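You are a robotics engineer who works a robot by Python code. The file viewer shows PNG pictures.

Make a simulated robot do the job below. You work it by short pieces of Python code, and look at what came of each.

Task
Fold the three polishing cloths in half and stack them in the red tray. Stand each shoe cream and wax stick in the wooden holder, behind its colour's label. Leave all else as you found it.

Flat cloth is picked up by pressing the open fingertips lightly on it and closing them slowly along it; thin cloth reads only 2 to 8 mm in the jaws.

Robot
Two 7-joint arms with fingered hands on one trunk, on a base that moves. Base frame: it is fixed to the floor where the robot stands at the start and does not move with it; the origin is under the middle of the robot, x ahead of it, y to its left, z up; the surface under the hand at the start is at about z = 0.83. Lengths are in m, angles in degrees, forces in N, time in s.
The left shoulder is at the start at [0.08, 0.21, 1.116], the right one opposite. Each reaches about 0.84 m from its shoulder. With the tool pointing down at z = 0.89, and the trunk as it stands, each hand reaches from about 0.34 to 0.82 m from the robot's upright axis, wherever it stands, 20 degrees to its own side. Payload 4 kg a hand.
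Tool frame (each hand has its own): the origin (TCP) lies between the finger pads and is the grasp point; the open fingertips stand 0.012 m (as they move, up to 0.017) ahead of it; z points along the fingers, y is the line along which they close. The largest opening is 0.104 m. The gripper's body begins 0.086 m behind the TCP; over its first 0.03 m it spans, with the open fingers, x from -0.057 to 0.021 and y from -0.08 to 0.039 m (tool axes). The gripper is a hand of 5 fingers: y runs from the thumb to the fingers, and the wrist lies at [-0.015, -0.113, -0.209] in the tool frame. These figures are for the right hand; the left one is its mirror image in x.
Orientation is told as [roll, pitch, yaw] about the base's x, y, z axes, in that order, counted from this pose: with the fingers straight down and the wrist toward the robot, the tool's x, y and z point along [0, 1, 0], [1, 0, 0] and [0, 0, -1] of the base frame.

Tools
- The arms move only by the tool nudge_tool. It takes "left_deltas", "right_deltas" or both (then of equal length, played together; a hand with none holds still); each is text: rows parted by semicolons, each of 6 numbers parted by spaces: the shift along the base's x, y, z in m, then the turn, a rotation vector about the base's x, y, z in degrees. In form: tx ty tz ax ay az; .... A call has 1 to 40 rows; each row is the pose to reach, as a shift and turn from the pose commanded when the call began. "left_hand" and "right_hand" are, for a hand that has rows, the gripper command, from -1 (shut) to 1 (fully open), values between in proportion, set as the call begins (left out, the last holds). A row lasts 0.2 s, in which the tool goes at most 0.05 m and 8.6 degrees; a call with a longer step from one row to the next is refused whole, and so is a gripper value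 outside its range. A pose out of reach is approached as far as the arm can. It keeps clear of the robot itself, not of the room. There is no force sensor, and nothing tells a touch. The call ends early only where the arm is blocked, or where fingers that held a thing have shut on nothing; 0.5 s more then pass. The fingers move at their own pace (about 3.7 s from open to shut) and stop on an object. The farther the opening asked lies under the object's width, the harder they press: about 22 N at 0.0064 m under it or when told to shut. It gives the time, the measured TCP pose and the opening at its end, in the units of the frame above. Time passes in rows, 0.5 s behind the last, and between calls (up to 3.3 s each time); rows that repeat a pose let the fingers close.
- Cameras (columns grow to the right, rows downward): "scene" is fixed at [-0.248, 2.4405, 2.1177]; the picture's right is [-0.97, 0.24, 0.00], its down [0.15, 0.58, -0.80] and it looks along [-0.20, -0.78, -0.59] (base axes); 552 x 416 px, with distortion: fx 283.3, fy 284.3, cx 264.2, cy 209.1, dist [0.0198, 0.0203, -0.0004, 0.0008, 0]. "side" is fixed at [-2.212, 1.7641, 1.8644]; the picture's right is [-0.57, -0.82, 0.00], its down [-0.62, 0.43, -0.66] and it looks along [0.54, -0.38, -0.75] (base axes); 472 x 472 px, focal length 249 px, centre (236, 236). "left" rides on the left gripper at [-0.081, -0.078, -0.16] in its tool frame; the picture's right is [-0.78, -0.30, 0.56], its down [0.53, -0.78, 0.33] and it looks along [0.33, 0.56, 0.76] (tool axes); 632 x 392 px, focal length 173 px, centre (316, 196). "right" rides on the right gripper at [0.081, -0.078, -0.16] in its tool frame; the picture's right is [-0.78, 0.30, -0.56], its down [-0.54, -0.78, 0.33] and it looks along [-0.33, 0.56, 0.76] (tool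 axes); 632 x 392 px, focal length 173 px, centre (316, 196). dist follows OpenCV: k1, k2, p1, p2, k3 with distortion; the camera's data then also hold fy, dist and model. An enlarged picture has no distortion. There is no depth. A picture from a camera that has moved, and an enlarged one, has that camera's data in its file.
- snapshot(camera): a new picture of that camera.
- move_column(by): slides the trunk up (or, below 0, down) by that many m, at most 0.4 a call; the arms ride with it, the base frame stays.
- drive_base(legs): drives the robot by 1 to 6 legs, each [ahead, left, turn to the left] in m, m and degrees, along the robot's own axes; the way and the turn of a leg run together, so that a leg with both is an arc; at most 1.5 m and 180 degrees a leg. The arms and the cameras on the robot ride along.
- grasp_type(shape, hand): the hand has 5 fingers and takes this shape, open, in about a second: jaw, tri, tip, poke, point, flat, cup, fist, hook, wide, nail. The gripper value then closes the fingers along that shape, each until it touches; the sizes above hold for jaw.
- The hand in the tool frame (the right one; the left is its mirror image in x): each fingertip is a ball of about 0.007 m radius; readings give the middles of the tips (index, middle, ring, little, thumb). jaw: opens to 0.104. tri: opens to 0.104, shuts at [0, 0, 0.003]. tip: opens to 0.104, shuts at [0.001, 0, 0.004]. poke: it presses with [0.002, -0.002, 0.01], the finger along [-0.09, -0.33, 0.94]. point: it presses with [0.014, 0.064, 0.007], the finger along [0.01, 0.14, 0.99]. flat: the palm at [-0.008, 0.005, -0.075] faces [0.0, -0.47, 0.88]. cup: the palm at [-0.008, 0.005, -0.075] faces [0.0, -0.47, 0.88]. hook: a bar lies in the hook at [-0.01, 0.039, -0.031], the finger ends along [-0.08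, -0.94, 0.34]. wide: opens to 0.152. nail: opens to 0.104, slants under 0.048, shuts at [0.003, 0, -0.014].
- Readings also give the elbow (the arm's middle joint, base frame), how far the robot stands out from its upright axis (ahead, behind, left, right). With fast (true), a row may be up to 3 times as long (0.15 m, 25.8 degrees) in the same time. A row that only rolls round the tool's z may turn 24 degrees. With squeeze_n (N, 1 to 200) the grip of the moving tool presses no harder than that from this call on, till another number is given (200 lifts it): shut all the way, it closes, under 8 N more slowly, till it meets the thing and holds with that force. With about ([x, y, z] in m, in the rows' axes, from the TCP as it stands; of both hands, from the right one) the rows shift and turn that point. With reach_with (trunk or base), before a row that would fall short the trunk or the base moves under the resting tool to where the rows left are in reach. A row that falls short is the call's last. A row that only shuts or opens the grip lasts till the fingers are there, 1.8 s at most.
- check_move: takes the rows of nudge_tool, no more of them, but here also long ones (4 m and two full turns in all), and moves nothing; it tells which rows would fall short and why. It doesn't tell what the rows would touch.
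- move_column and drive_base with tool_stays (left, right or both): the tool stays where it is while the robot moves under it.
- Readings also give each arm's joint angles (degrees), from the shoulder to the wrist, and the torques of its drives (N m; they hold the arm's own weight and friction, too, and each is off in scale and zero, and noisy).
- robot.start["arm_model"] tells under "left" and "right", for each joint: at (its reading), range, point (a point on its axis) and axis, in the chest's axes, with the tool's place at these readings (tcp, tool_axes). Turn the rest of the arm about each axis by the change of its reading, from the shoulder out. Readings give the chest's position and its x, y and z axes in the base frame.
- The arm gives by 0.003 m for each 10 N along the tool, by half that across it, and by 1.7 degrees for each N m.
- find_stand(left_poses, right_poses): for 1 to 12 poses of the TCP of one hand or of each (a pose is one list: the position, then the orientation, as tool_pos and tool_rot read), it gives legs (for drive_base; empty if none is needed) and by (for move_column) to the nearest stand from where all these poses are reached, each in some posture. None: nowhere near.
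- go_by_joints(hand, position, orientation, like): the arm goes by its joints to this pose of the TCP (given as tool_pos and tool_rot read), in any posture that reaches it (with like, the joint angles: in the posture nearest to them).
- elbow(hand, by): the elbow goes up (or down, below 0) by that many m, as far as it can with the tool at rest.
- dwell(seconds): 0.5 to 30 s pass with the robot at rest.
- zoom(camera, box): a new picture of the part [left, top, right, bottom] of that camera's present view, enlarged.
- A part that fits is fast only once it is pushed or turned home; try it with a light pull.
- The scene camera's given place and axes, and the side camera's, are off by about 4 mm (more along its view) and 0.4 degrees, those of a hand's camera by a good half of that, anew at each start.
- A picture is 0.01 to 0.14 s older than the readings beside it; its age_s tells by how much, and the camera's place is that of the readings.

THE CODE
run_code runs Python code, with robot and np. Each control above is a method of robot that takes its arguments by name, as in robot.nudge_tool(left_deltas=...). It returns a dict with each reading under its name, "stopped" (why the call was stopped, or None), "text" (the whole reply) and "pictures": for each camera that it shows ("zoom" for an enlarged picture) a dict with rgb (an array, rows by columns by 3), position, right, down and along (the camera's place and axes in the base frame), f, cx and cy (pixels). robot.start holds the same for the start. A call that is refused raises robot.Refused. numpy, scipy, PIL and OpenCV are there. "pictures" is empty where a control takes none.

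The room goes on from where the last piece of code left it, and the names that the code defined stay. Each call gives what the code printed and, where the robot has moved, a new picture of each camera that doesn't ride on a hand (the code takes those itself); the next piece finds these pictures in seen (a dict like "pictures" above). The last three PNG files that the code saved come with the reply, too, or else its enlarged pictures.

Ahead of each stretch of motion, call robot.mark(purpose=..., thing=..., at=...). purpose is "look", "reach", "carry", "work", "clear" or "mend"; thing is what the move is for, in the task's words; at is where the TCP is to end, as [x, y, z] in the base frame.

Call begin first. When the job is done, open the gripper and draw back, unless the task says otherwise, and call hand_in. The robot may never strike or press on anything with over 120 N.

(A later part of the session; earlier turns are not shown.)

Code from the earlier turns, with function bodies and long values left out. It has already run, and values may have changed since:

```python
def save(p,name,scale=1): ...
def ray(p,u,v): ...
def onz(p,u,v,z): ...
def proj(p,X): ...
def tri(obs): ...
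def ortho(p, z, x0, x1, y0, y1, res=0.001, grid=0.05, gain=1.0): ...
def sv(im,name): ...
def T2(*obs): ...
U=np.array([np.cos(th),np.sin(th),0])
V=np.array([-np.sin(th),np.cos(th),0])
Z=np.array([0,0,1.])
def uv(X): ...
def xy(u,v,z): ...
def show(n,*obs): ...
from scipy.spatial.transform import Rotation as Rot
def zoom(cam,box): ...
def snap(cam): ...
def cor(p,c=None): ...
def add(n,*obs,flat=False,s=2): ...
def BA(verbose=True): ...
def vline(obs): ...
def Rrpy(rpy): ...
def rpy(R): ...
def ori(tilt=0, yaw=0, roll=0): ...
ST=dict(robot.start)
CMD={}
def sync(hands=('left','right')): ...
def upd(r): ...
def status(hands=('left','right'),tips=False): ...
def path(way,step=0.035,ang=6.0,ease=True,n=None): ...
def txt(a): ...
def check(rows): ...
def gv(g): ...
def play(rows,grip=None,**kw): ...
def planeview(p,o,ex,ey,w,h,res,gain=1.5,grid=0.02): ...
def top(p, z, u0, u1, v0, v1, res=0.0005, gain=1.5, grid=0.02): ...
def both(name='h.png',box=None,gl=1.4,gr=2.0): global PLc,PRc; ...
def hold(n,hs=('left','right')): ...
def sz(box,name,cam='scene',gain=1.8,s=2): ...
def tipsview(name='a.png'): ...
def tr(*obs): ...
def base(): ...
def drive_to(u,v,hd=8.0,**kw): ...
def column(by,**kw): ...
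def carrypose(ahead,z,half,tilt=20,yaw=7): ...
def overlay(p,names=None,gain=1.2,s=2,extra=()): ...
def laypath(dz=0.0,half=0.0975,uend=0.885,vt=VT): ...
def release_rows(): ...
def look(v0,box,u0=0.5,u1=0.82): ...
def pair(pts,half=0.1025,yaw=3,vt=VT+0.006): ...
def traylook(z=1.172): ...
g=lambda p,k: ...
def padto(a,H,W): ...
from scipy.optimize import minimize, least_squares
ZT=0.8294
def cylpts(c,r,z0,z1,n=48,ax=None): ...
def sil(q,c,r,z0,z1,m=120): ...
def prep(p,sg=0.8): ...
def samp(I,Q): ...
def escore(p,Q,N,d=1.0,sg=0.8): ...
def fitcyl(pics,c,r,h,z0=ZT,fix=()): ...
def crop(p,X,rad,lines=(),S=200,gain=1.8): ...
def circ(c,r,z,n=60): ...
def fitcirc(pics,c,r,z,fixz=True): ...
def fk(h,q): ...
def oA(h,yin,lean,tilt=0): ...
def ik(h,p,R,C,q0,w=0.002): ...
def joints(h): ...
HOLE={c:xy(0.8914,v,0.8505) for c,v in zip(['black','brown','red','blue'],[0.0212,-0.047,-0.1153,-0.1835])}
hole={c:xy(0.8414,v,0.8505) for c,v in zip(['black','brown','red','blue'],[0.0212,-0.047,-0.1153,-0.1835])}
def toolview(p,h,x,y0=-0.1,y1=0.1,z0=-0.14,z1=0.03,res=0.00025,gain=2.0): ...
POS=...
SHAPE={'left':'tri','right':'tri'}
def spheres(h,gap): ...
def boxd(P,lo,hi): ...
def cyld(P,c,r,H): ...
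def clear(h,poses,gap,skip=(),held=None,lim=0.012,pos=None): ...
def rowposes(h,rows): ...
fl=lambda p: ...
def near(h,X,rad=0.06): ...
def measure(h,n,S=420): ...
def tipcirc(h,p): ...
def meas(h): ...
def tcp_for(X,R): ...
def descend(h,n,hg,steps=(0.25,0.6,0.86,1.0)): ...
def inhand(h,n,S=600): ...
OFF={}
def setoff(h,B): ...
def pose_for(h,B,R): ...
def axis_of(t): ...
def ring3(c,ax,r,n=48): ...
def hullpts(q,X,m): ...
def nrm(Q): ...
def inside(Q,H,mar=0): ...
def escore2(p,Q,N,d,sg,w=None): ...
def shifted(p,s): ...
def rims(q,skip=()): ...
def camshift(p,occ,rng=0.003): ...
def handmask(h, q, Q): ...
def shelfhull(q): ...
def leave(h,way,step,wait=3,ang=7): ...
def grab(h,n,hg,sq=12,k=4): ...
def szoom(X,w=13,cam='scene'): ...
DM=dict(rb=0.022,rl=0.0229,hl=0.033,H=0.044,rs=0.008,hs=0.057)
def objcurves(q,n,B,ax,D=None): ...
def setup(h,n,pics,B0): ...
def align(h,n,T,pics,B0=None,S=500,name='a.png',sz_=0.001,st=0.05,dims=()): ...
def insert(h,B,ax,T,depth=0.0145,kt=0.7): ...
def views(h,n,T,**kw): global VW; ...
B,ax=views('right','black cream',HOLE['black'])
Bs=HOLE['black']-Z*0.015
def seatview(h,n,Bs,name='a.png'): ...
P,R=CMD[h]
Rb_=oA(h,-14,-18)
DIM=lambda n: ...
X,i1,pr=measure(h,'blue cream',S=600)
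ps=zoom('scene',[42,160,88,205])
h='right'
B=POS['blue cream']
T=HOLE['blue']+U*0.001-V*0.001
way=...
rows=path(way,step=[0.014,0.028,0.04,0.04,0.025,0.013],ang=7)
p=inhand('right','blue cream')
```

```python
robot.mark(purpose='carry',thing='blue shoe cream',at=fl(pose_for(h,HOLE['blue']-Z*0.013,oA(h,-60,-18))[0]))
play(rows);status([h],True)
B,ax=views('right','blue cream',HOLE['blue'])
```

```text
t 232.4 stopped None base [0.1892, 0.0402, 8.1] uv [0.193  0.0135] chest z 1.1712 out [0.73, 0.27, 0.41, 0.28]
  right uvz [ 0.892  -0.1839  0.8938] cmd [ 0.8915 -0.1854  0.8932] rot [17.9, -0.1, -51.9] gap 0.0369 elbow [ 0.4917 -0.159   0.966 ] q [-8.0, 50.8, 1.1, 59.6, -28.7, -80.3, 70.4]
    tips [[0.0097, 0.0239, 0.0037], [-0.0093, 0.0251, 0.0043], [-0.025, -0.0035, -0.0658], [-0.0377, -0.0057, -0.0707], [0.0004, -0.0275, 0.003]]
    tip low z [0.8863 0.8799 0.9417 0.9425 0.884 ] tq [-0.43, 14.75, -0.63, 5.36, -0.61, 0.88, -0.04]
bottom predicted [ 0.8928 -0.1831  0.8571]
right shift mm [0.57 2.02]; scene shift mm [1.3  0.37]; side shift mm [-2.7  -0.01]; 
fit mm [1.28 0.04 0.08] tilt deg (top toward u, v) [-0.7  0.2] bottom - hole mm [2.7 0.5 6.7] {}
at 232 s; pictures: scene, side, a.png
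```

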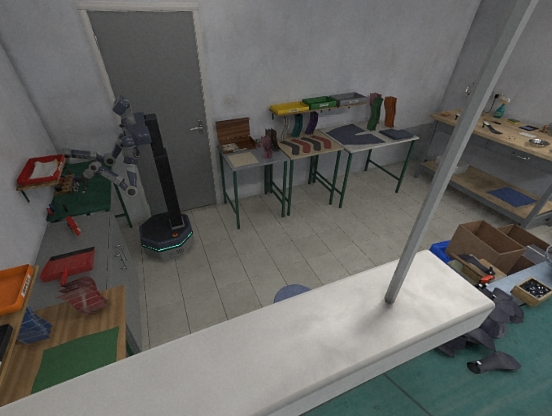

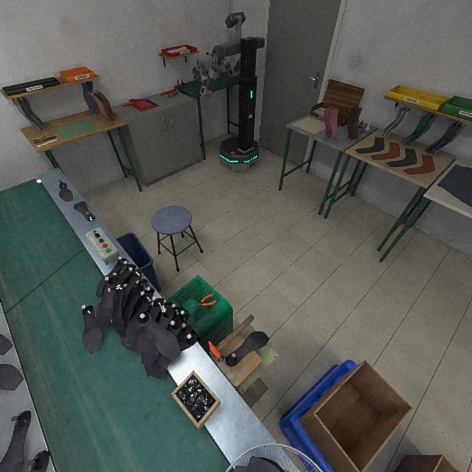

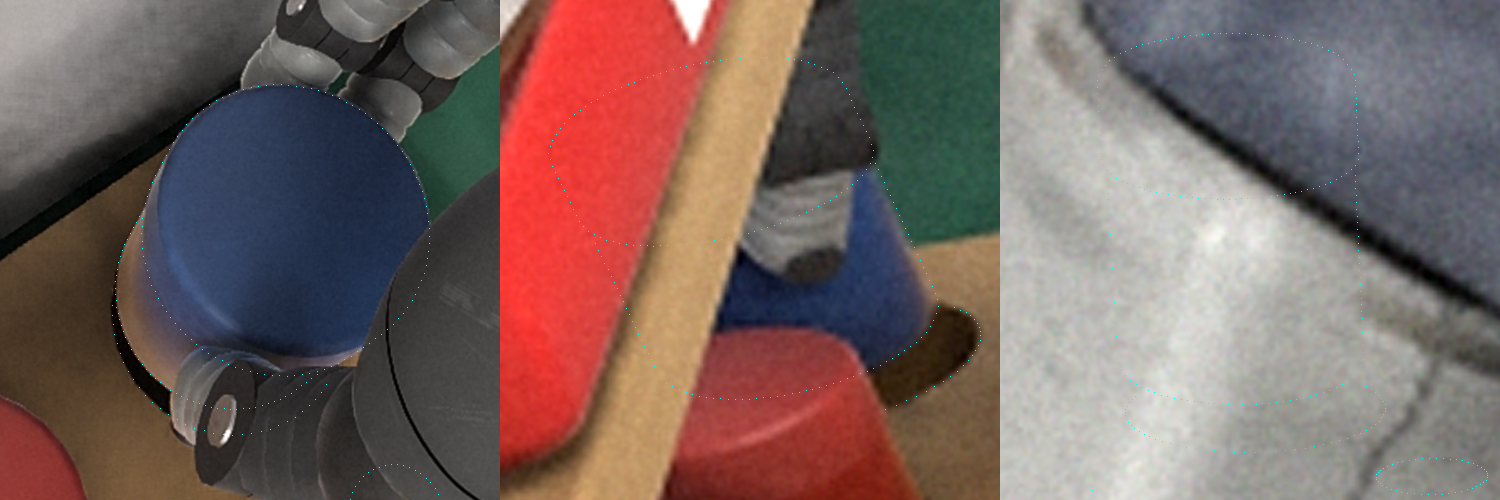

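```python
e=insert('right',B,ax,HOLE['blue'],depth=0.0138)
Bs=HOLE['blue']-Z*0.0135
seatview(h,'blue cream',Bs);status([h],True)
```

```text
lag mm [ 0.3 -0.1  0.4] gap 0.0372
t 234.3 stopped None base [0.1892, 0.0402, 8.1] uv [0.193  0.0135] chest z 1.1713 out [0.73, 0.27, 0.41, 0.28]
  right uvz [ 0.8899 -0.1845  0.8737] cmd [ 0.8892 -0.186   0.8727] rot [17.5, 0.3, -51.9] gap 0.0372 elbow [ 0.4864 -0.1603  0.96  ] q [-7.9, 49.2, 1.2, 58.5, -28.7, -78.3, 71.4]
    tips [[0.0097, 0.0239, 0.0037], [-0.0082, 0.024, 0.0036], [-0.025, -0.0035, -0.0658], [-0.0377, -0.0057, -0.0707], [0.0004, -0.0275, 0.003]]
    tip low z [0.866  0.8607 0.922  0.9228 0.8641] tq [-0.67, 14.08, -0.29, 4.21, -0.67, 0.64, 0.0]
at 234 s; pictures: scene, side, a.png
```

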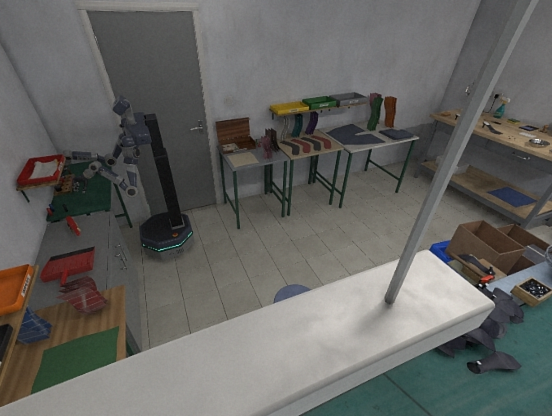

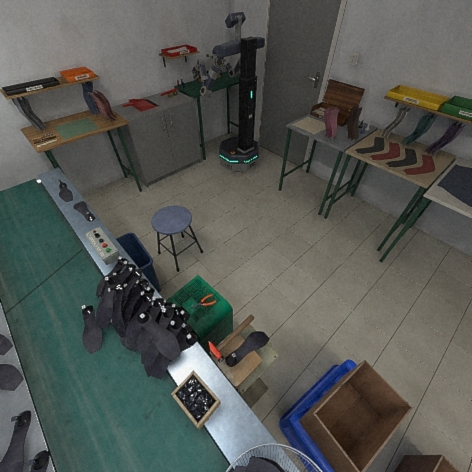

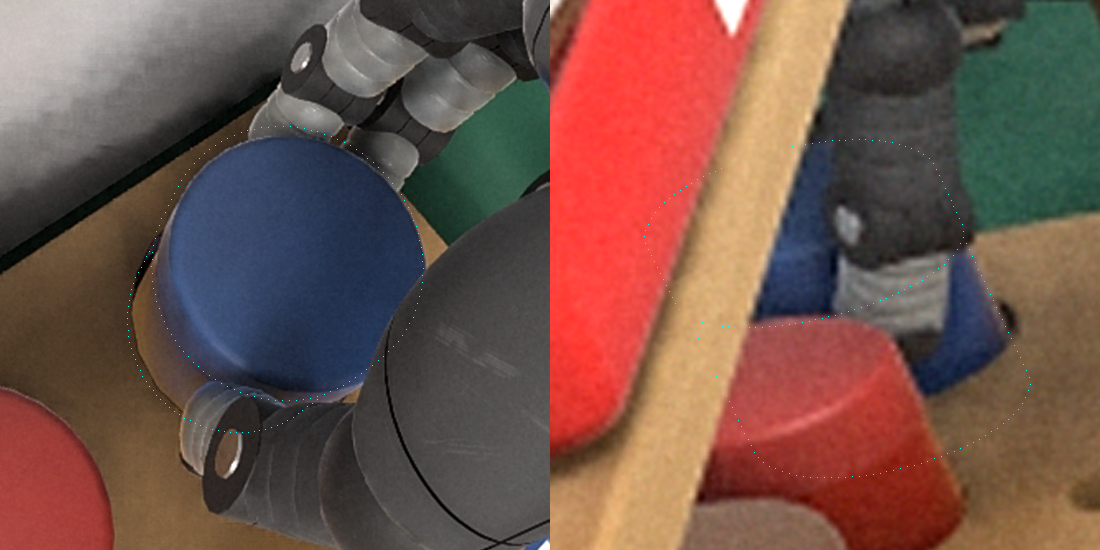

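```python
POS['blue cream']=Bs
for c in ('black','brown','red'): POS[c+' cream']=HOLE[c]-Z*0.0135
h='right';P,R=CMD[h]
rows=leave(h,[(P+Z*0.03-U*0.002,R),(xy(0.855,-0.205,0.935),oA(h,-48,-12))],[0.018,0.03])
print(len(rows[h]),clear(h,rowposes(h,rows),0.055,lim=0.02),'| open:',clear(h,rowposes(h,rows)[-1:],0.104,lim=0.03))
robot.mark(purpose='clear',thing='blue shoe cream',at=fl(xy(0.855,-0.205,0.935)))
play(rows,{h:0.054})
robot.mark(purpose='reach',thing='brown wax stick',at=fl(POS['brown stick']+Z*0.049))
upd(robot.grasp_type(shape='tip',hand='right'));SHAPE['right']='tip';status([h],True)
Rs=oA(h,15,15)
rows=path({h:[(xy(0.845,-0.25,0.93),oA(h,-15,3)),(tcp_for(POS['brown stick']+Z*0.078,Rs),Rs)]},step=0.02,ang=6,n=13)
print(len(rows[h]),clear(h,rowposes(h,rows),0.034,lim=0.02),'|',clear(h,rowposes(h,rows)[:7],0.104,lim=0.02));r=check(rows)
ps=sz([42,160,88,205],'a.png')
```

```text
9 thumb-blue cream 4.1@0; index-blue cream 6.4@3; middle-blue cream 7.5@3; middle-holder 8.5@0; thumb-holder 12.5@0; index-wall 13.0@0; thumb-red cream 13.6@0; index-holder 14.7@0; little-brown stick 16.9@0; ring-blue cream 19.7@0 | open: index-wall 26.1@0
t 238.3 stopped None base [0.1892, 0.0402, 8.1] uv [0.193  0.0135] chest z 1.1712 out [0.71, 0.27, 0.41, 0.29]
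  right uvz [ 0.856  -0.2037  0.9356] cmd [ 0.855 -0.205  0.935] rot [12.0, -0.1, -40.0] gap 0.0906 elbow [ 0.4897 -0.1728  0.963 ] q [-4.4, 49.9, 0.9, 72.1, -22.5, -88.9, 49.5]
    tips [[-0.0006, 0.0585, 0.0021], [-0.0083, -0.004, -0.0449], [-0.0245, -0.0068, -0.056], [-0.0354, -0.0076, -0.0622], [-0.0002, -0.0595, 0.0008]]
    tip low z [0.9265 0.9708 0.9783 0.9821 0.9277] tq [-0.96, 13.67, -0.65, 4.69, -0.47, 0.94, 0.04]
13 index-brown stick 19.2@12; thumb-brown stick 20.0@12 | free
every row is in reach
right fingertips at the last pose, as now bent (base frame): [[0.932, -0.124, 0.909], [0.874, -0.145, 0.956], [0.875, -0.158, 0.971], [0.878, -0.167, 0.98], [0.824, -0.17, 0.91]]
at 238 s; pictures: scene, side, a.png
```

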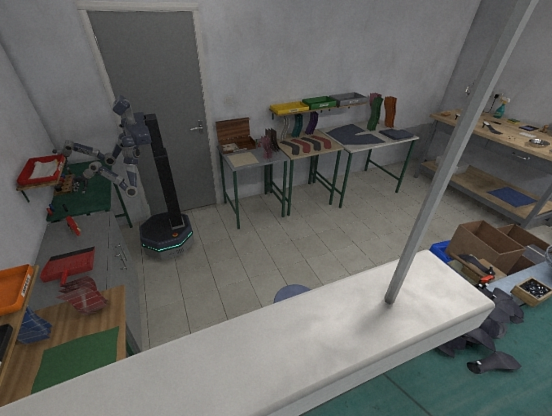

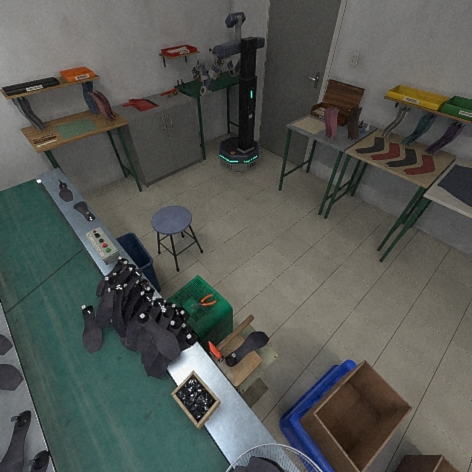

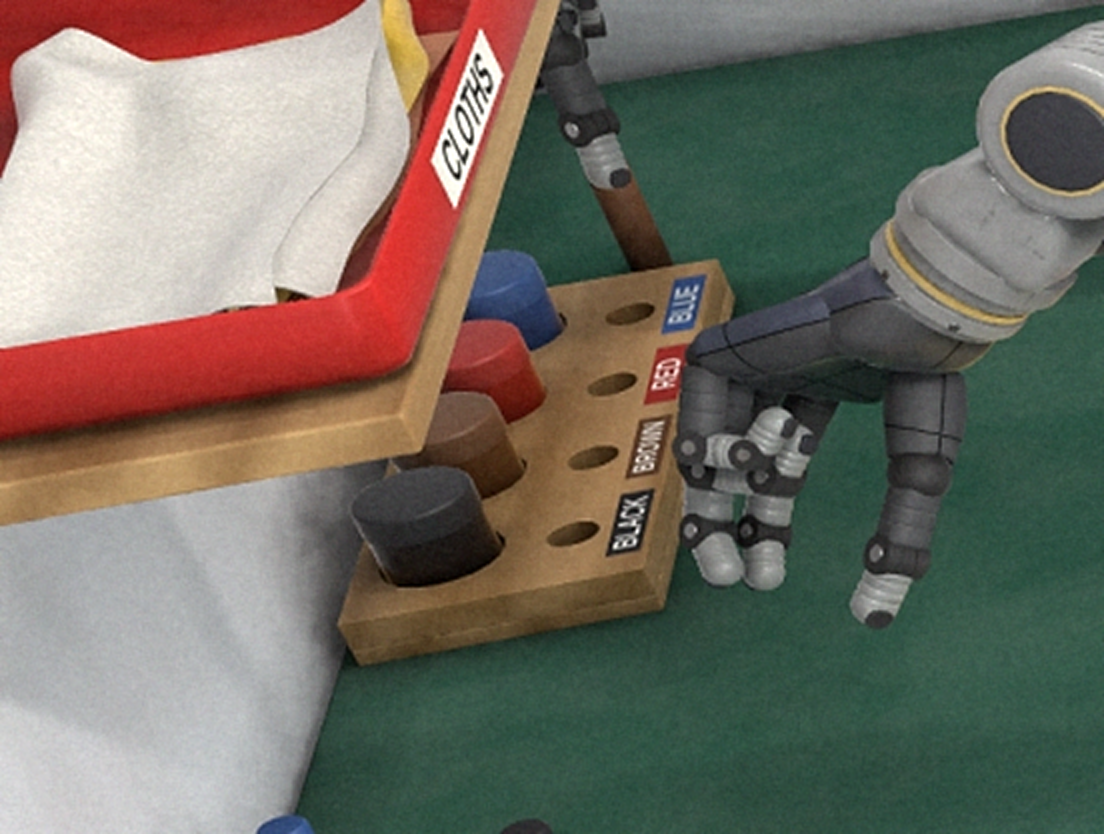

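```python
play(rows,{h:0.032});status([h],True)
X,i1,pr=measure(h,'brown stick',S=650);ps=szoom(POS['brown stick']+Z*0.05,14)
sv(np.hstack([crop(pr,X+Z*0.04,0.05,tipcirc(h,pr)+[objcurves(cor(pr),'brown stick',X,Z)[0]],S=650,gain=2.3),crop(ps,X+Z*0.05,0.05,tipcirc(h,ps)+[objcurves(cor(ps),'brown stick',X,Z)[0]],S=650)]),'a.png')
```

```text
t 241.7 stopped None base [0.1892, 0.0402, 8.1] uv [0.193  0.0135] chest z 1.1712 out [0.7, 0.27, 0.41, 0.33]
  right uvz [ 0.8494 -0.2676  0.9111] cmd [ 0.8484 -0.2687  0.9108] rot [-15.1, 0.1, 23.0] gap 0.0288 elbow [ 0.4768 -0.2357  0.954 ] q [12.1, 47.4, -5.8, 72.3, 5.9, -79.9, -25.5]
    tips [[0.0, 0.0225, 0.0032], [-0.0093, -0.004, -0.0472], [-0.0245, -0.0068, -0.056], [-0.0354, -0.0076, -0.0622], [-0.0002, -0.0256, 0.0029]]
    tip low z [0.901  0.9521 0.9646 0.9734 0.9014] tq [-1.35, 14.25, 0.35, 4.47, 0.04, 0.89, 0.08]
brown stick [ 0.8475 -0.2699  0.    ] r 0.0091 shift mm [-1.1 -0.3]
at 242 s; pictures: scene, side, a.png
```

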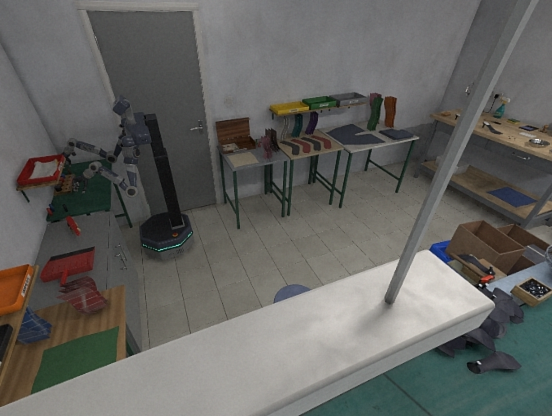

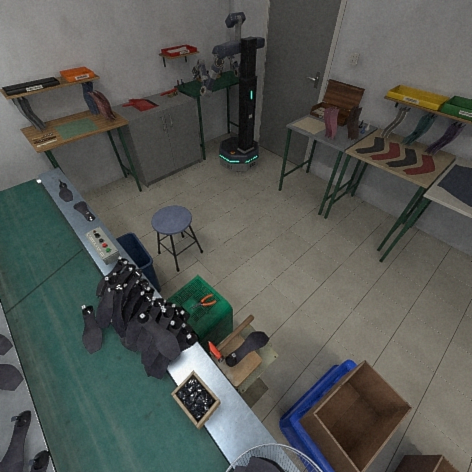

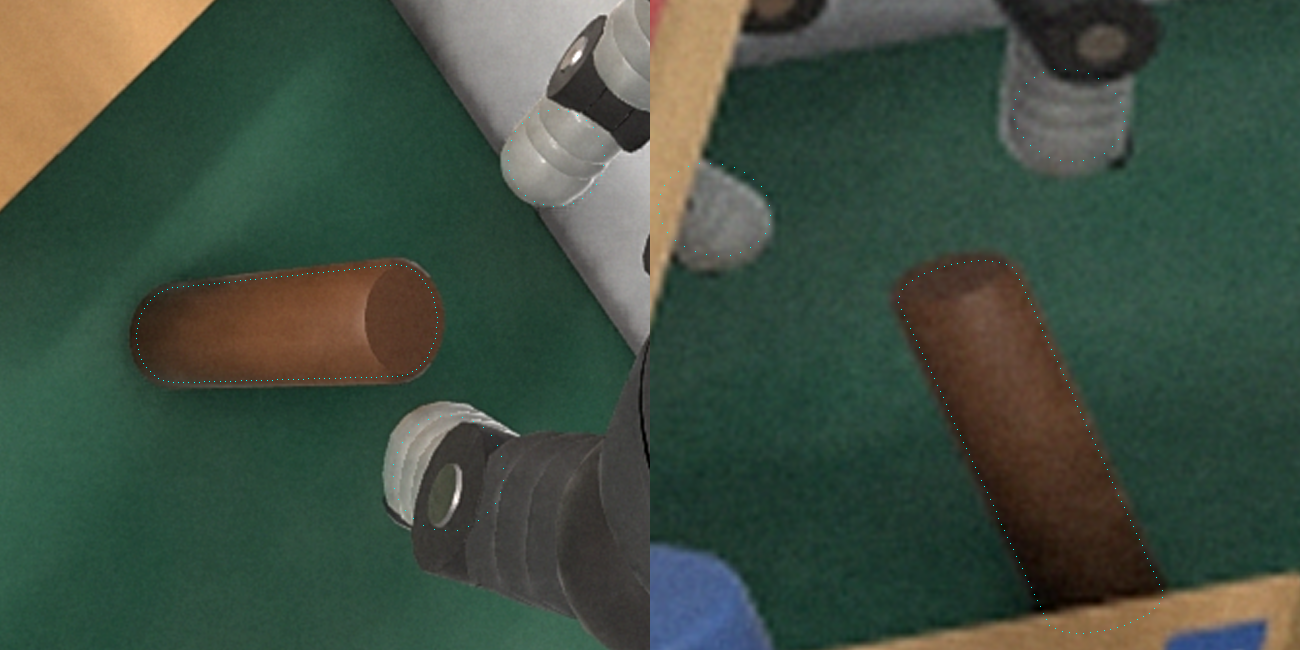

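```python
DM.update(rs=0.0089,hs=0.0572);DIM=lambda n:(0.009,0.0572) if 'stick' in n else (0.0225,0.045)
POS['brown stick']=X;G=np.array([0,-0.0007,0.003])
grab('right','brown stick',0.046,sq=8,k=4)
h='right';B=POS['brown stick']
p=inhand('right','brown stick');ps=szoom(B+Z*0.04,14)
sv(np.hstack([crop(x,B+Z*0.035,0.05,tipcirc(h,x)+[objcurves(cor(x),'brown stick',B,Z)[0]],S=650,gain=2.2) for x in (p,ps)]),'a.png')
T=hole['brown']
way={h:[pose_for(h,B+Z*0.018,oA(h,16,15)),pose_for(h,xy(0.828,-0.25,ZT+0.042),oA(h,24,15)),pose_for(h,xy(0.812,-0.15,ZT+0.05),oA(h,42,15)),pose_for(h,xy(0.83,-0.062,ZT+0.046),oA(h,58,15)),pose_for(h,T+Z*0.015,oA(h,62,15)),pose_for(h,T+Z*0.005,oA(h,62,15))]}
rows=path(way,step=[0.014,0.028,0.045,0.042,0.022,0.012],ang=7);print(len(rows[h]));r=check(rows)
print(clear(h,rowposes(h,rows),0.016,held=('brown stick',OFF[h]),lim=0.025))
print('seated, open:',clear(h,[pose_for(h,T-Z*0.0135,oA(h,62,15))],0.03,skip=['brown stick'],lim=0.025))
```

```text
descent: index-brown stick 4.8@2; thumb-brown stick 6.0@2
t 244.9 stopped None base [0.1892, 0.0402, 8.1] uv [0.193  0.0135] chest z 1.1712 out [0.69, 0.27, 0.41, 0.33]
  right uvz [ 0.8477 -0.2689  0.8784] cmd [ 0.847 -0.27   0.878] rot [-15.0, 0.1, 22.9] gap 0.0123 elbow [ 0.463  -0.2337  0.941 ] q [12.3, 43.9, -5.8, 71.3, 5.7, -75.4, -25.9]
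    tips [[0.0013, 0.0121, 0.004], [-0.0082, -0.0031, -0.0579], [-0.0248, -0.0066, -0.0641], [-0.0361, -0.0053, -0.0691], [0.0008, -0.016, 0.0034]]
    tip low z [0.8672 0.9295 0.9397 0.9475 0.8679] tq [-0.79, 13.8, 0.23, 5.04, 0.03, 1.06, -0.03]
11
every row is in reach
right fingertips at the last pose, as now bent (base frame): [[0.844, 0.084, 0.9], [0.832, 0.072, 0.962], [0.845, 0.064, 0.973], [0.853, 0.061, 0.981], [0.835, 0.057, 0.902]]
held-holder 5.0@10; held-table 5.7@0; held-brown cream 18.6@9; index-brown cream 24.0@10
seated, open: index-brown cream 16.7@0
at 245 s; pictures: scene, side, a.png
```

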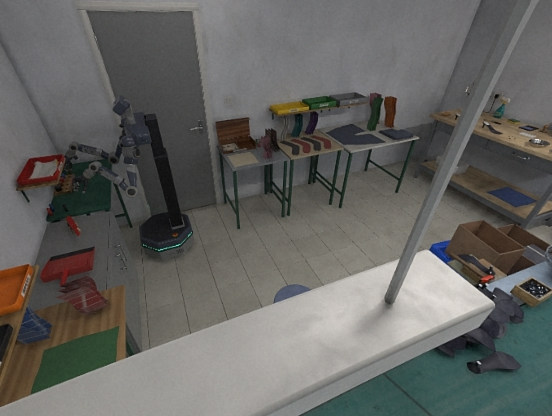

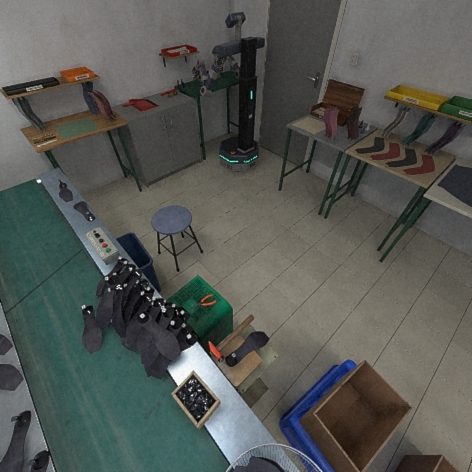

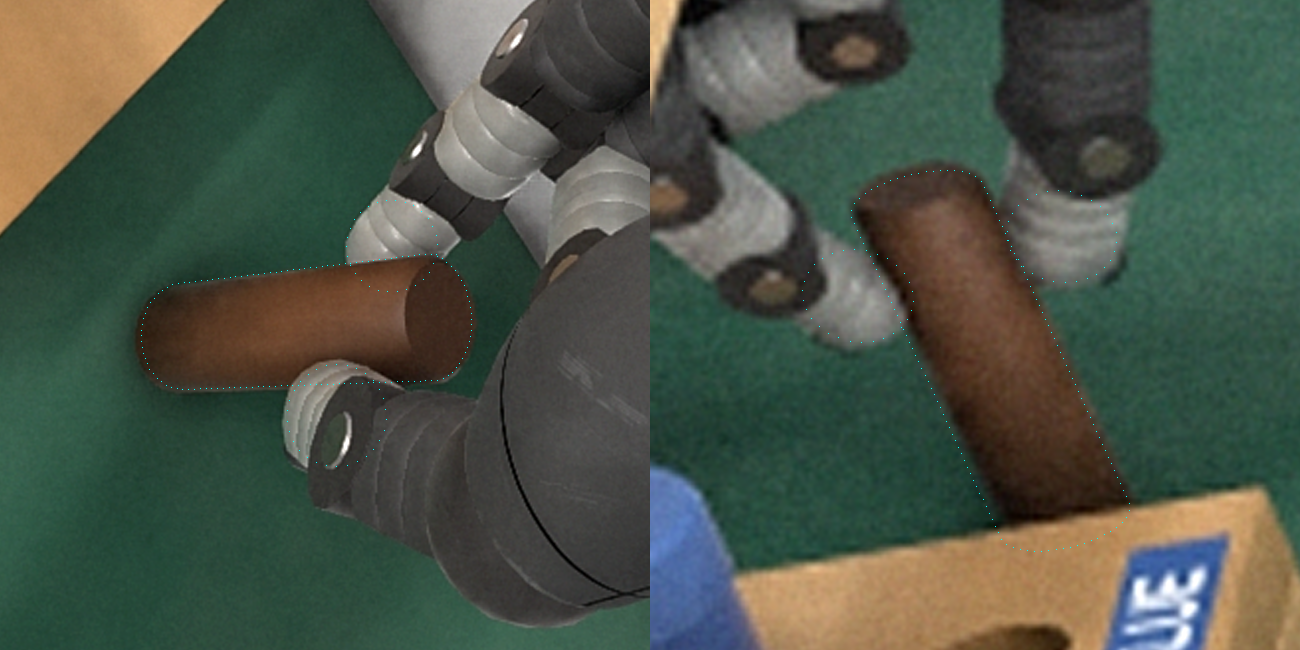

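```python
robot.mark(purpose='carry',thing='brown wax stick',at=fl(pose_for(h,hole['brown']-Z*0.0135,oA(h,62,15))[0]))
play(rows);status([h],True)
P,R=meas(h);Bp=P+R@OFF[h];print('bottom predicted',uv(Bp))
VW=[near(h,Bp+Z*0.02),szoom(Bp+Z*0.01,14),szoom(Bp,12,'side')]
sv(np.hstack([crop(x,Bp+Z*0.02,0.045,[objcurves(cor(x),'brown stick',Bp,Z)[0]],S=500,gain=2.2) for x in VW]),'b.png')
B,ax=align(h,'brown stick',T,VW[:2],S=700)
```

```text
t 247.5 stopped None base [0.1892, 0.0402, 8.1] uv [0.193  0.0135] chest z 1.1712 out [0.69, 0.27, 0.41, 0.28]
  right uvz [ 0.8417 -0.0443  0.9046] cmd [ 0.8408 -0.0463  0.9045] rot [-14.9, -0.1, 70.0] gap 0.0123 elbow [ 0.4944 -0.1897  0.967 ] q [-1.1, 50.9, -11.7, 65.1, 29.1, -79.9, -51.4]
    tips [[0.0013, 0.0121, 0.004], [-0.0082, -0.0018, -0.0592], [-0.0248, -0.0049, -0.0641], [-0.0374, -0.0047, -0.0702], [0.0008, -0.016, 0.0034]]
    tip low z [0.8934 0.9569 0.9659 0.975  0.8941] tq [-1.01, 14.0, 1.17, 4.47, 0.33, 0.9, -0.03]
bottom predicted [ 0.8423 -0.0449  0.8556]
right shift mm [-0.34  0.31]; scene shift mm [1.37 0.07]; 
fit mm [-1.34  0.53  1.16] tilt deg (top toward u, v) [ 2.2 -0.7] bottom - hole mm [-0.4  2.6  6.3] {}
at 248 s; pictures: scene, side, b.png, a.png
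```

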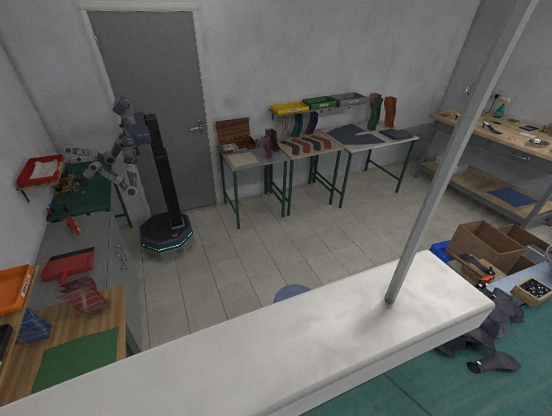

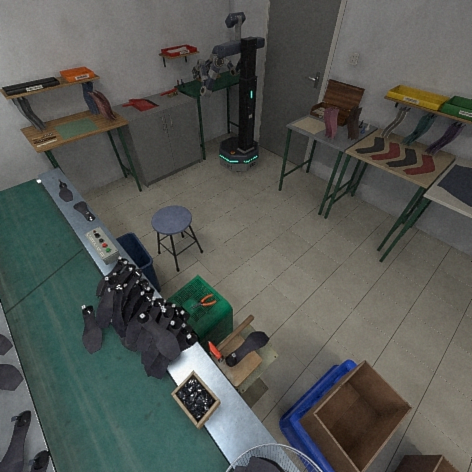

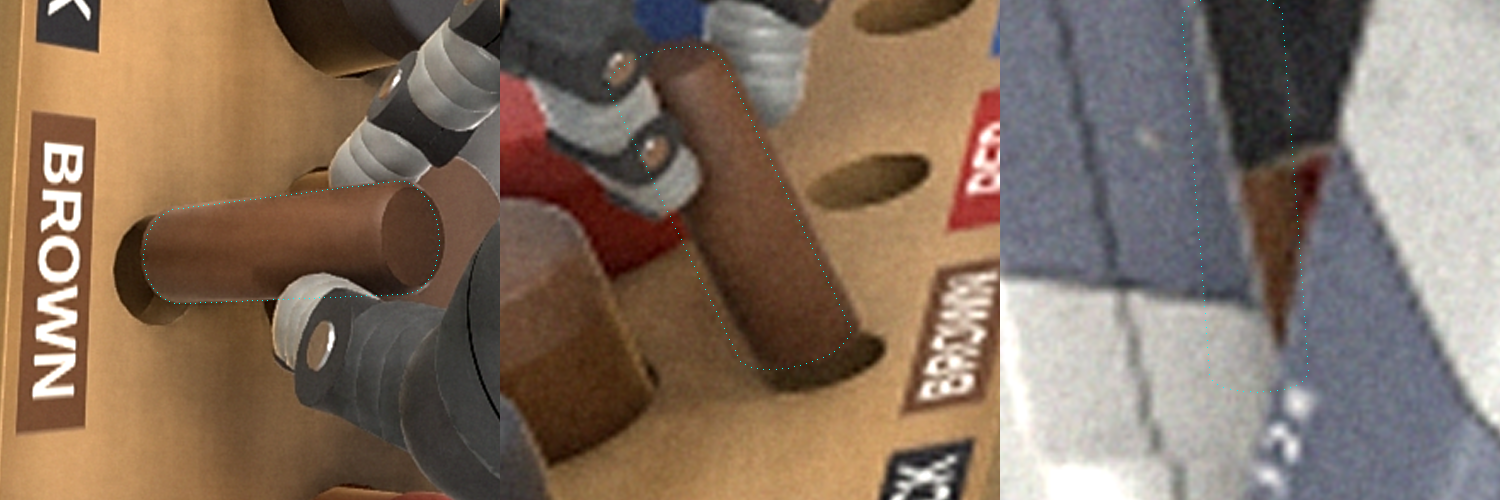

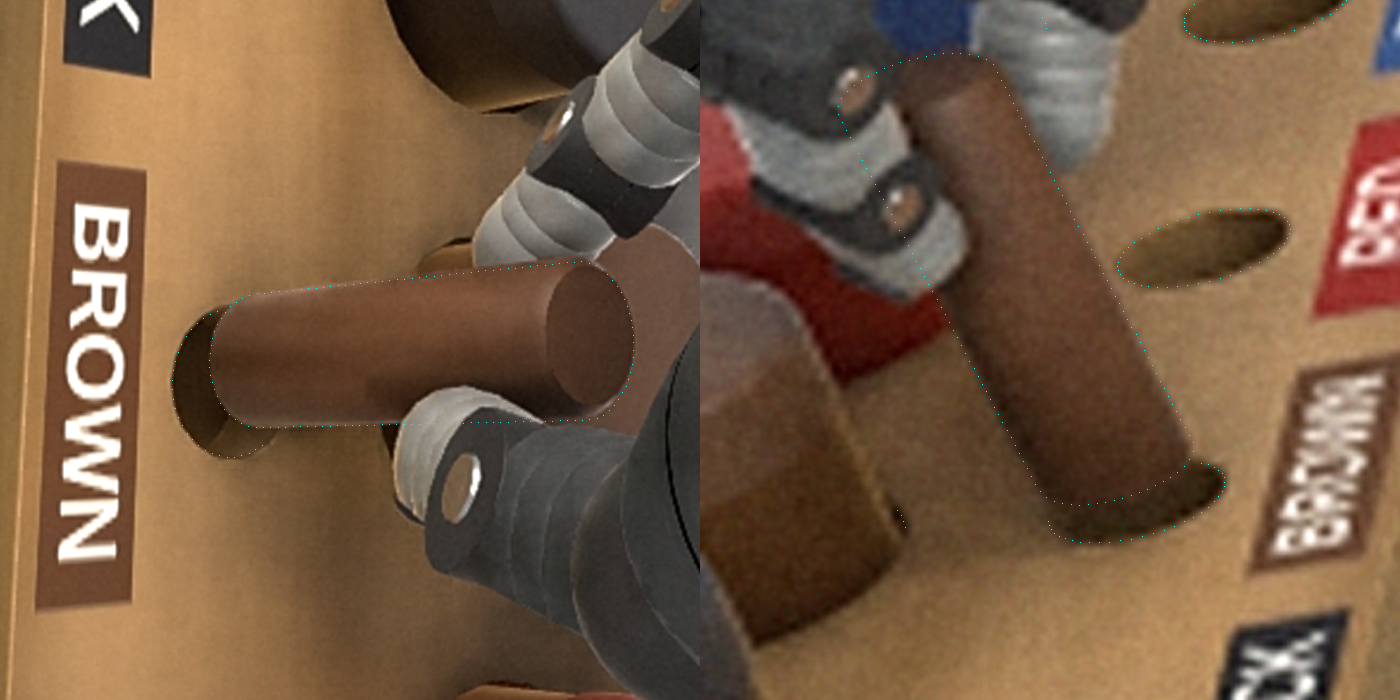

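```python
def enter(h,n,B,ax,T,depth=0.0035,kt=0.8):
    P,R=meas(h);rv=np.cross(ax,Z)*kt;d=T-B;hgt=-d[2];d=d*[1,1,0];out=[]
    for a,b in [(0.85,0.12*hgt),(1,0.45*hgt),(1,0.8*hgt),(1,hgt+0.001),(1,hgt+depth)]:
        Rr=Rot.from_rotvec(rv*a).as_matrix();out.append(np.r_[B+d*a-Z*b+Rr@(P-B)-P,np.degrees(rv*a)])
    rows={h:np.array(out)};play(rows);P1,_=meas(h)
    e=(uv(P1)-uv(P+rows[h][-1,:3]))*1000;print('lag mm',np.round(e,1),'gap',ST[h+'_finger_gap'])
    Bn=T-Z*depth;VW=[near(h,Bn+Z*0.02),szoom(Bn+Z*0.01,14)]
    sv(np.hstack([crop(x,Bn+Z*0.022,0.04,[],S=600,gain=2.2) for x in VW]),'a.png');return e
e=enter(h,'brown stick',B,ax,T)
```

```text
lag mm [-0.  -1.   0.3] gap 0.0123
at 249 s; pictures: scene, side, a.png
```

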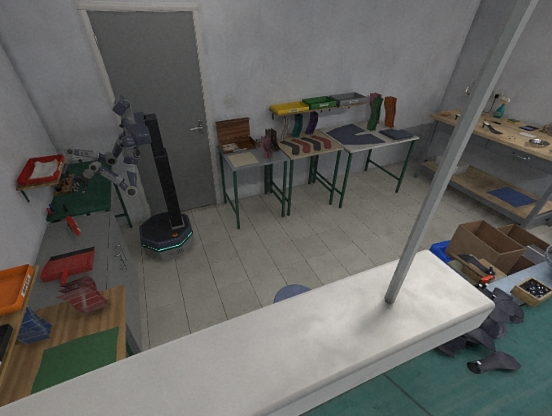

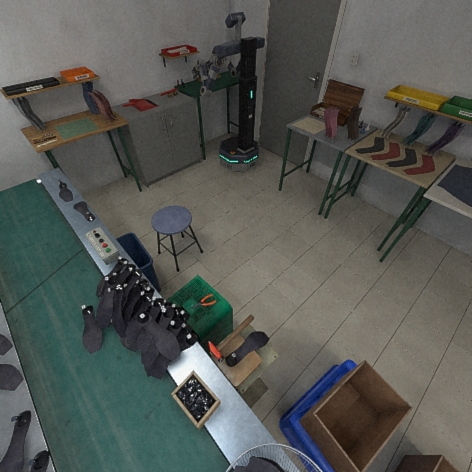

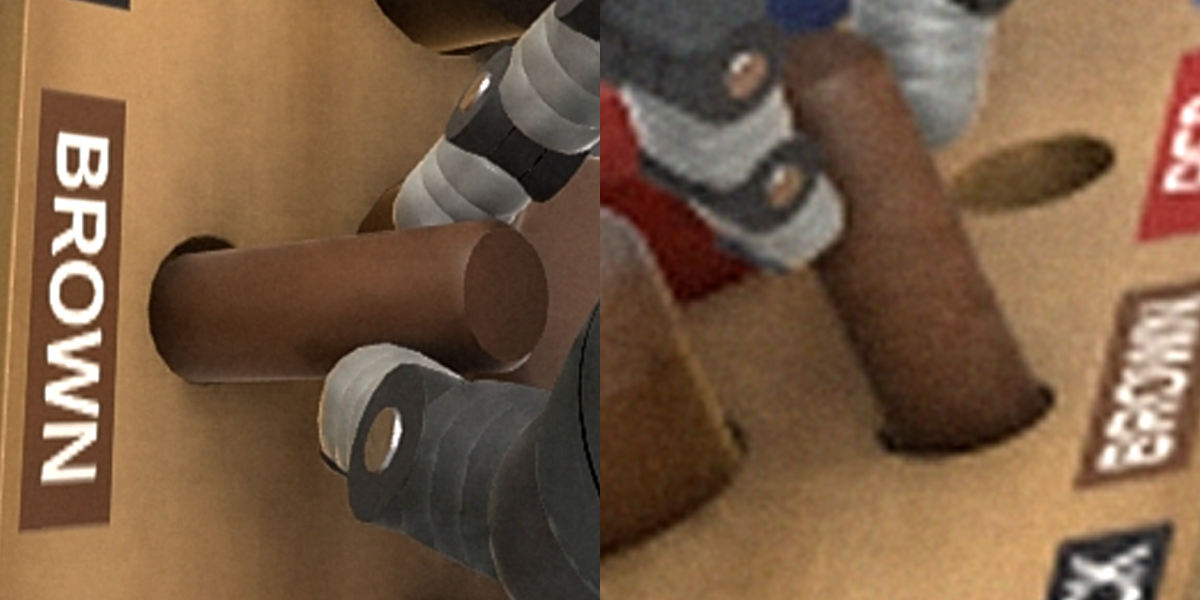

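```python
def seat(h,rest=0.0103,d=np.zeros(3)):
    P,_=meas(h);rows={h:np.array([np.r_[d*a-Z*rest*b,0,0,0] for a,b in [(0.7,0.4),(1,0.8),(1,1)]])};play(rows)
    e=(uv(meas(h)[0])-uv(P+rows[h][-1,:3]))*1000;print('seat lag mm',np.round(e,1),'gap',ST[h+'_finger_gap']);return e
e=seat('right',d=V*0.0005)
Bs=hole['brown']-Z*0.0135;seatview('right','brown stick',Bs);POS['brown stick']=Bs
```

```text
seat lag mm [0.2 0.2 0.9] gap 0.0123
at 250 s; pictures: scene, side, a.png
```

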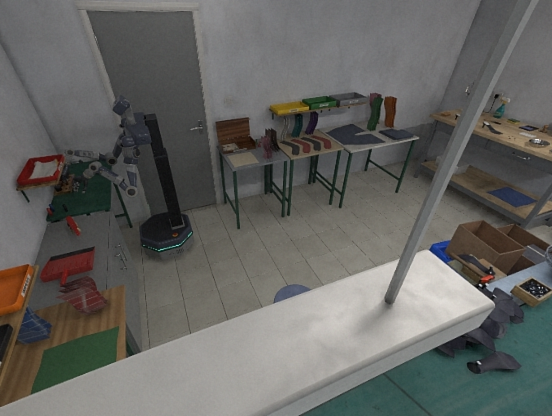

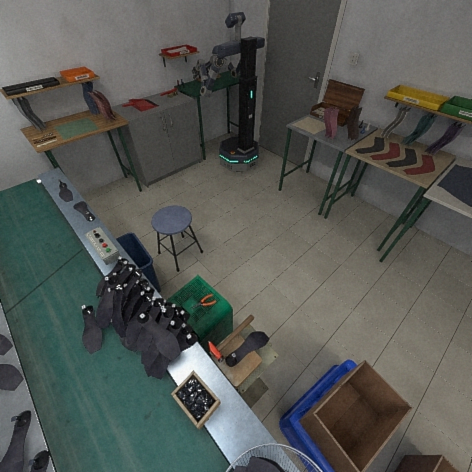

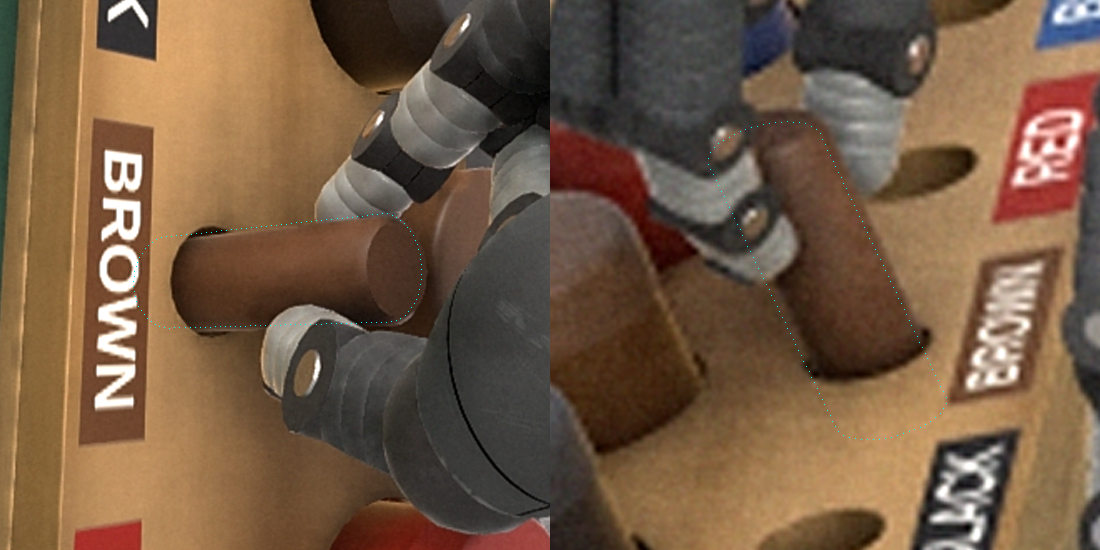

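```python
robot.mark(purpose='reach',thing='black wax stick',at=fl(POS['black stick']+Z*0.049))
upd(robot.grasp_type(shape='tip',hand='left'));SHAPE['left']='tip'
h='right';P,R=CMD[h]
rr=leave(h,[(P+Z*0.03-U*0.002,R),(xy(0.80,-0.11,0.95),oA(h,52,14)),(xy(0.71,-0.27,0.975),oA(h,28,11)),(xy(0.66,-0.37,0.98),oA(h,15,10))],[0.018,0.04,0.047,0.042])[h]
Rs=oA('left',45,38)
rl=path({'left':[(xy(0.765,0.30,0.925),Rs),(tcp_for(POS['black stick']+Z*0.078,Rs),Rs)]},n=len(rr))['left']
rows={'left':rl,'right':rr};print(len(rr))
print(clear('right',rowposes('right',rows),0.032,lim=0.025),'|',clear('left',rowposes('left',rows),0.032,lim=0.025),'|',clear('left',rowposes('left',rows)[:12],0.104,lim=0.025));r=check(rows)
if 'every row' in r['text']:
    play(rows,{'left':0.032,'right':0.032});status(tips=True)
    h='left';n='black stick';X,i1,pl=measure(h,n);ps=szoom(POS[n]+Z*0.05,14)
    sv(np.hstack([crop(x,X+Z*0.045,0.05,tipcirc(h,x)+[objcurves(cor(x),n,X,Z)[0]],S=600,gain=2.0) for x in (pl,ps)]),'a.png')
```

```text
15
index-brown stick 5.5@3; thumb-brown stick 8.6@0; index-brown cream 16.8@0; middle-brown stick 17.5@0; index-holder 23.6@0; thumb-holder 23.9@0 | index-black stick 17.5@14; thumb-black stick 17.9@14 | free
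every row is in reach
left fingertips at the last pose, as now bent (base frame): [[0.802, 0.405, 0.907], [0.741, 0.424, 0.95], [0.742, 0.431, 0.968], [0.744, 0.436, 0.98], [0.71, 0.474, 0.908]]
right fingertips at the last pose, as now bent (base frame): [[0.717, -0.268, 0.976], [0.703, -0.272, 1.039], [0.706, -0.287, 1.048], [0.711, -0.297, 1.055], [0.691, -0.28, 0.977]]
t 254.1 stopped None base [0.1892, 0.0402, 8.1] uv [0.193  0.0135] chest z 1.1722 out [0.65, 0.27, 0.44, 0.45]
  left uvz [0.8102 0.3283 0.9089] cmd [0.8095 0.3272 0.9098] rot [37.9, -0.1, -36.9] gap 0.0309 elbow [0.3859 0.3961 0.948 ] q [51.1, 44.0, -55.0, 90.6, 32.7, -63.0, -45.4]
    tips [[0.0003, 0.0219, 0.0044], [0.0088, -0.0042, -0.0472], [0.0251, -0.0071, -0.0554], [0.0364, -0.0079, -0.0619], [0.0001, -0.0233, 0.0034]]
    tip low z [0.8987 0.9445 0.961  0.9731 0.8992] tq [0.35, 9.02, 2.81, 4.42, -0.18, 0.77, 0.07]
  right uvz [ 0.6611 -0.3694  0.9806] cmd [ 0.66 -0.37  0.98] rot [-9.8, -0.2, 23.1] gap 0.0303 elbow [ 0.4269 -0.2822  0.93  ] q [31.6, 40.1, 4.5, 106.2, 21.4, -113.0, -39.7]
    tips [[-0.0006, 0.0231, 0.0034], [-0.0088, -0.0036, -0.0483], [-0.025, -0.0077, -0.0559], [-0.0358, -0.0094, -0.0614], [0.0003, -0.0246, 0.0034]]
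    tip low z [0.9704 1.0227 1.0329 1.0402 0.9701] tq [-1.48, 10.89, -0.39, 2.36, 0.19, 0.9, 0.06]
black stick [0.8122 0.331  0.    ] r 0.0092 shift mm [1.9 2. ]
at 254 s; pictures: scene, side, a.png
```

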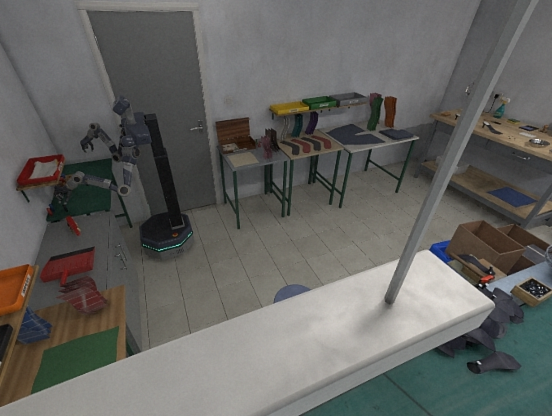

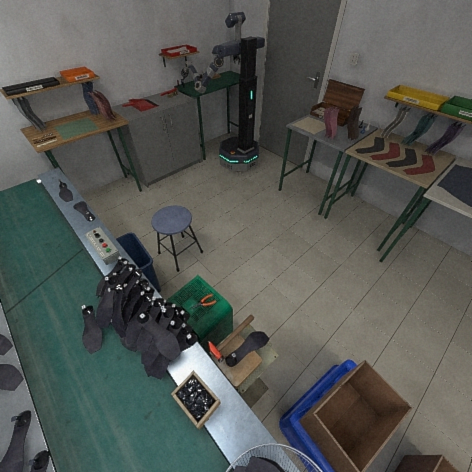

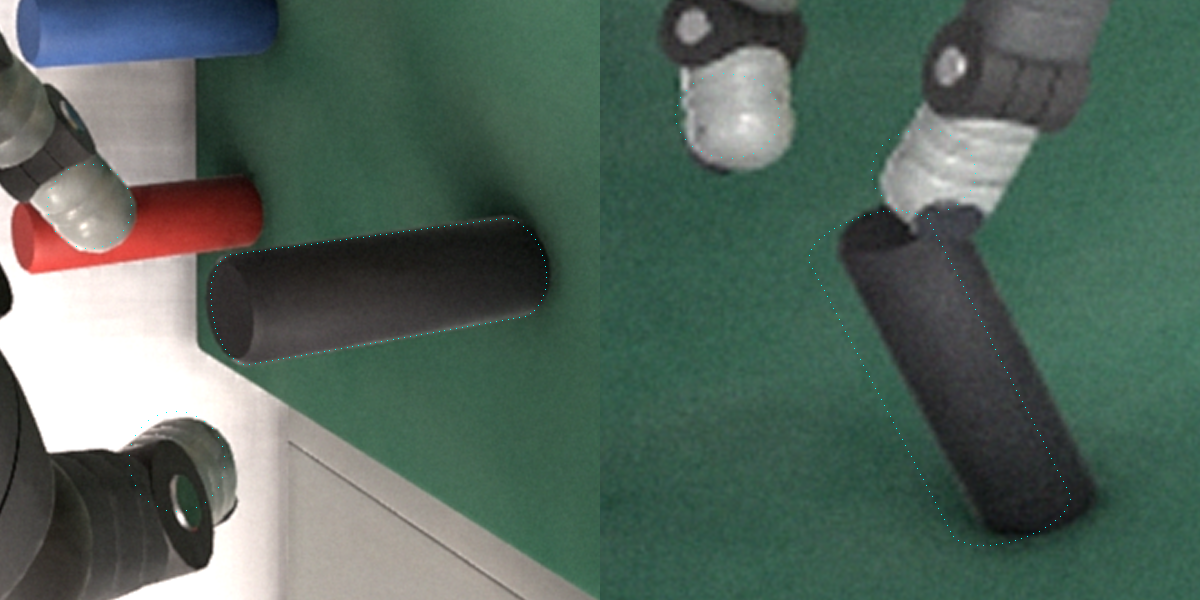

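```python
def locate(h,n,S=600):
    pl=near(h,POS[n]+Z*0.035);ps=szoom(POS[n]+Z*0.05,14);qh=cor(pl);qs=cor(ps)
    # scene picture: bring the drawn fingertips onto the real ones
    pm=qs['f']/((POS[n]-qs['position'])@qs['along'])*0.001
    qs=shifted(ps,np.array([0.7,0.8])*pm)
    def f(x,k):
        B=POS[n]+(U*x[0]+V*x[1]+Z*x[2])*1e-3;tot=0
        for p,q in ((pl,qh),(ps,qs)):
            Q,N,_=objcurves(q,n,B,Z);tot+=escore2(p,Q,N,1.2*k,k)
        return -tot
    x=np.zeros(3)
    for k in (6.0,3.0,1.2):
        x=minimize(f,x,args=(k,),method='Nelder-Mead',options=dict(initial_simplex=np.vstack([x,x+np.eye(3)*(0.3*k)]),xatol=0.03,fatol=1e-4)).x
    B=POS[n]+(U*x[0]+V*x[1]+Z*x[2])*1e-3;print(n,uv(B),'shift mm',np.round(x,1))
    def tc(q):
        P,R=meas(h);return [proj(q,L) for L in tipcirc(h,pl if q is qh else ps)]
    sv(np.hstack([crop(p,B+Z*0.045,0.05,tc(q)+[objcurves(q,n,B,Z)[0]],S=S,gain=2.0) for p,q in ((pl,qh),(ps,qs))]),'b.png');return B
X=locate('left','black stick')
```

```text
black stick [0.8084 0.3298 0.8319] shift mm [-1.9  0.8  2.5]
at 254 s; pictures: b.png
```

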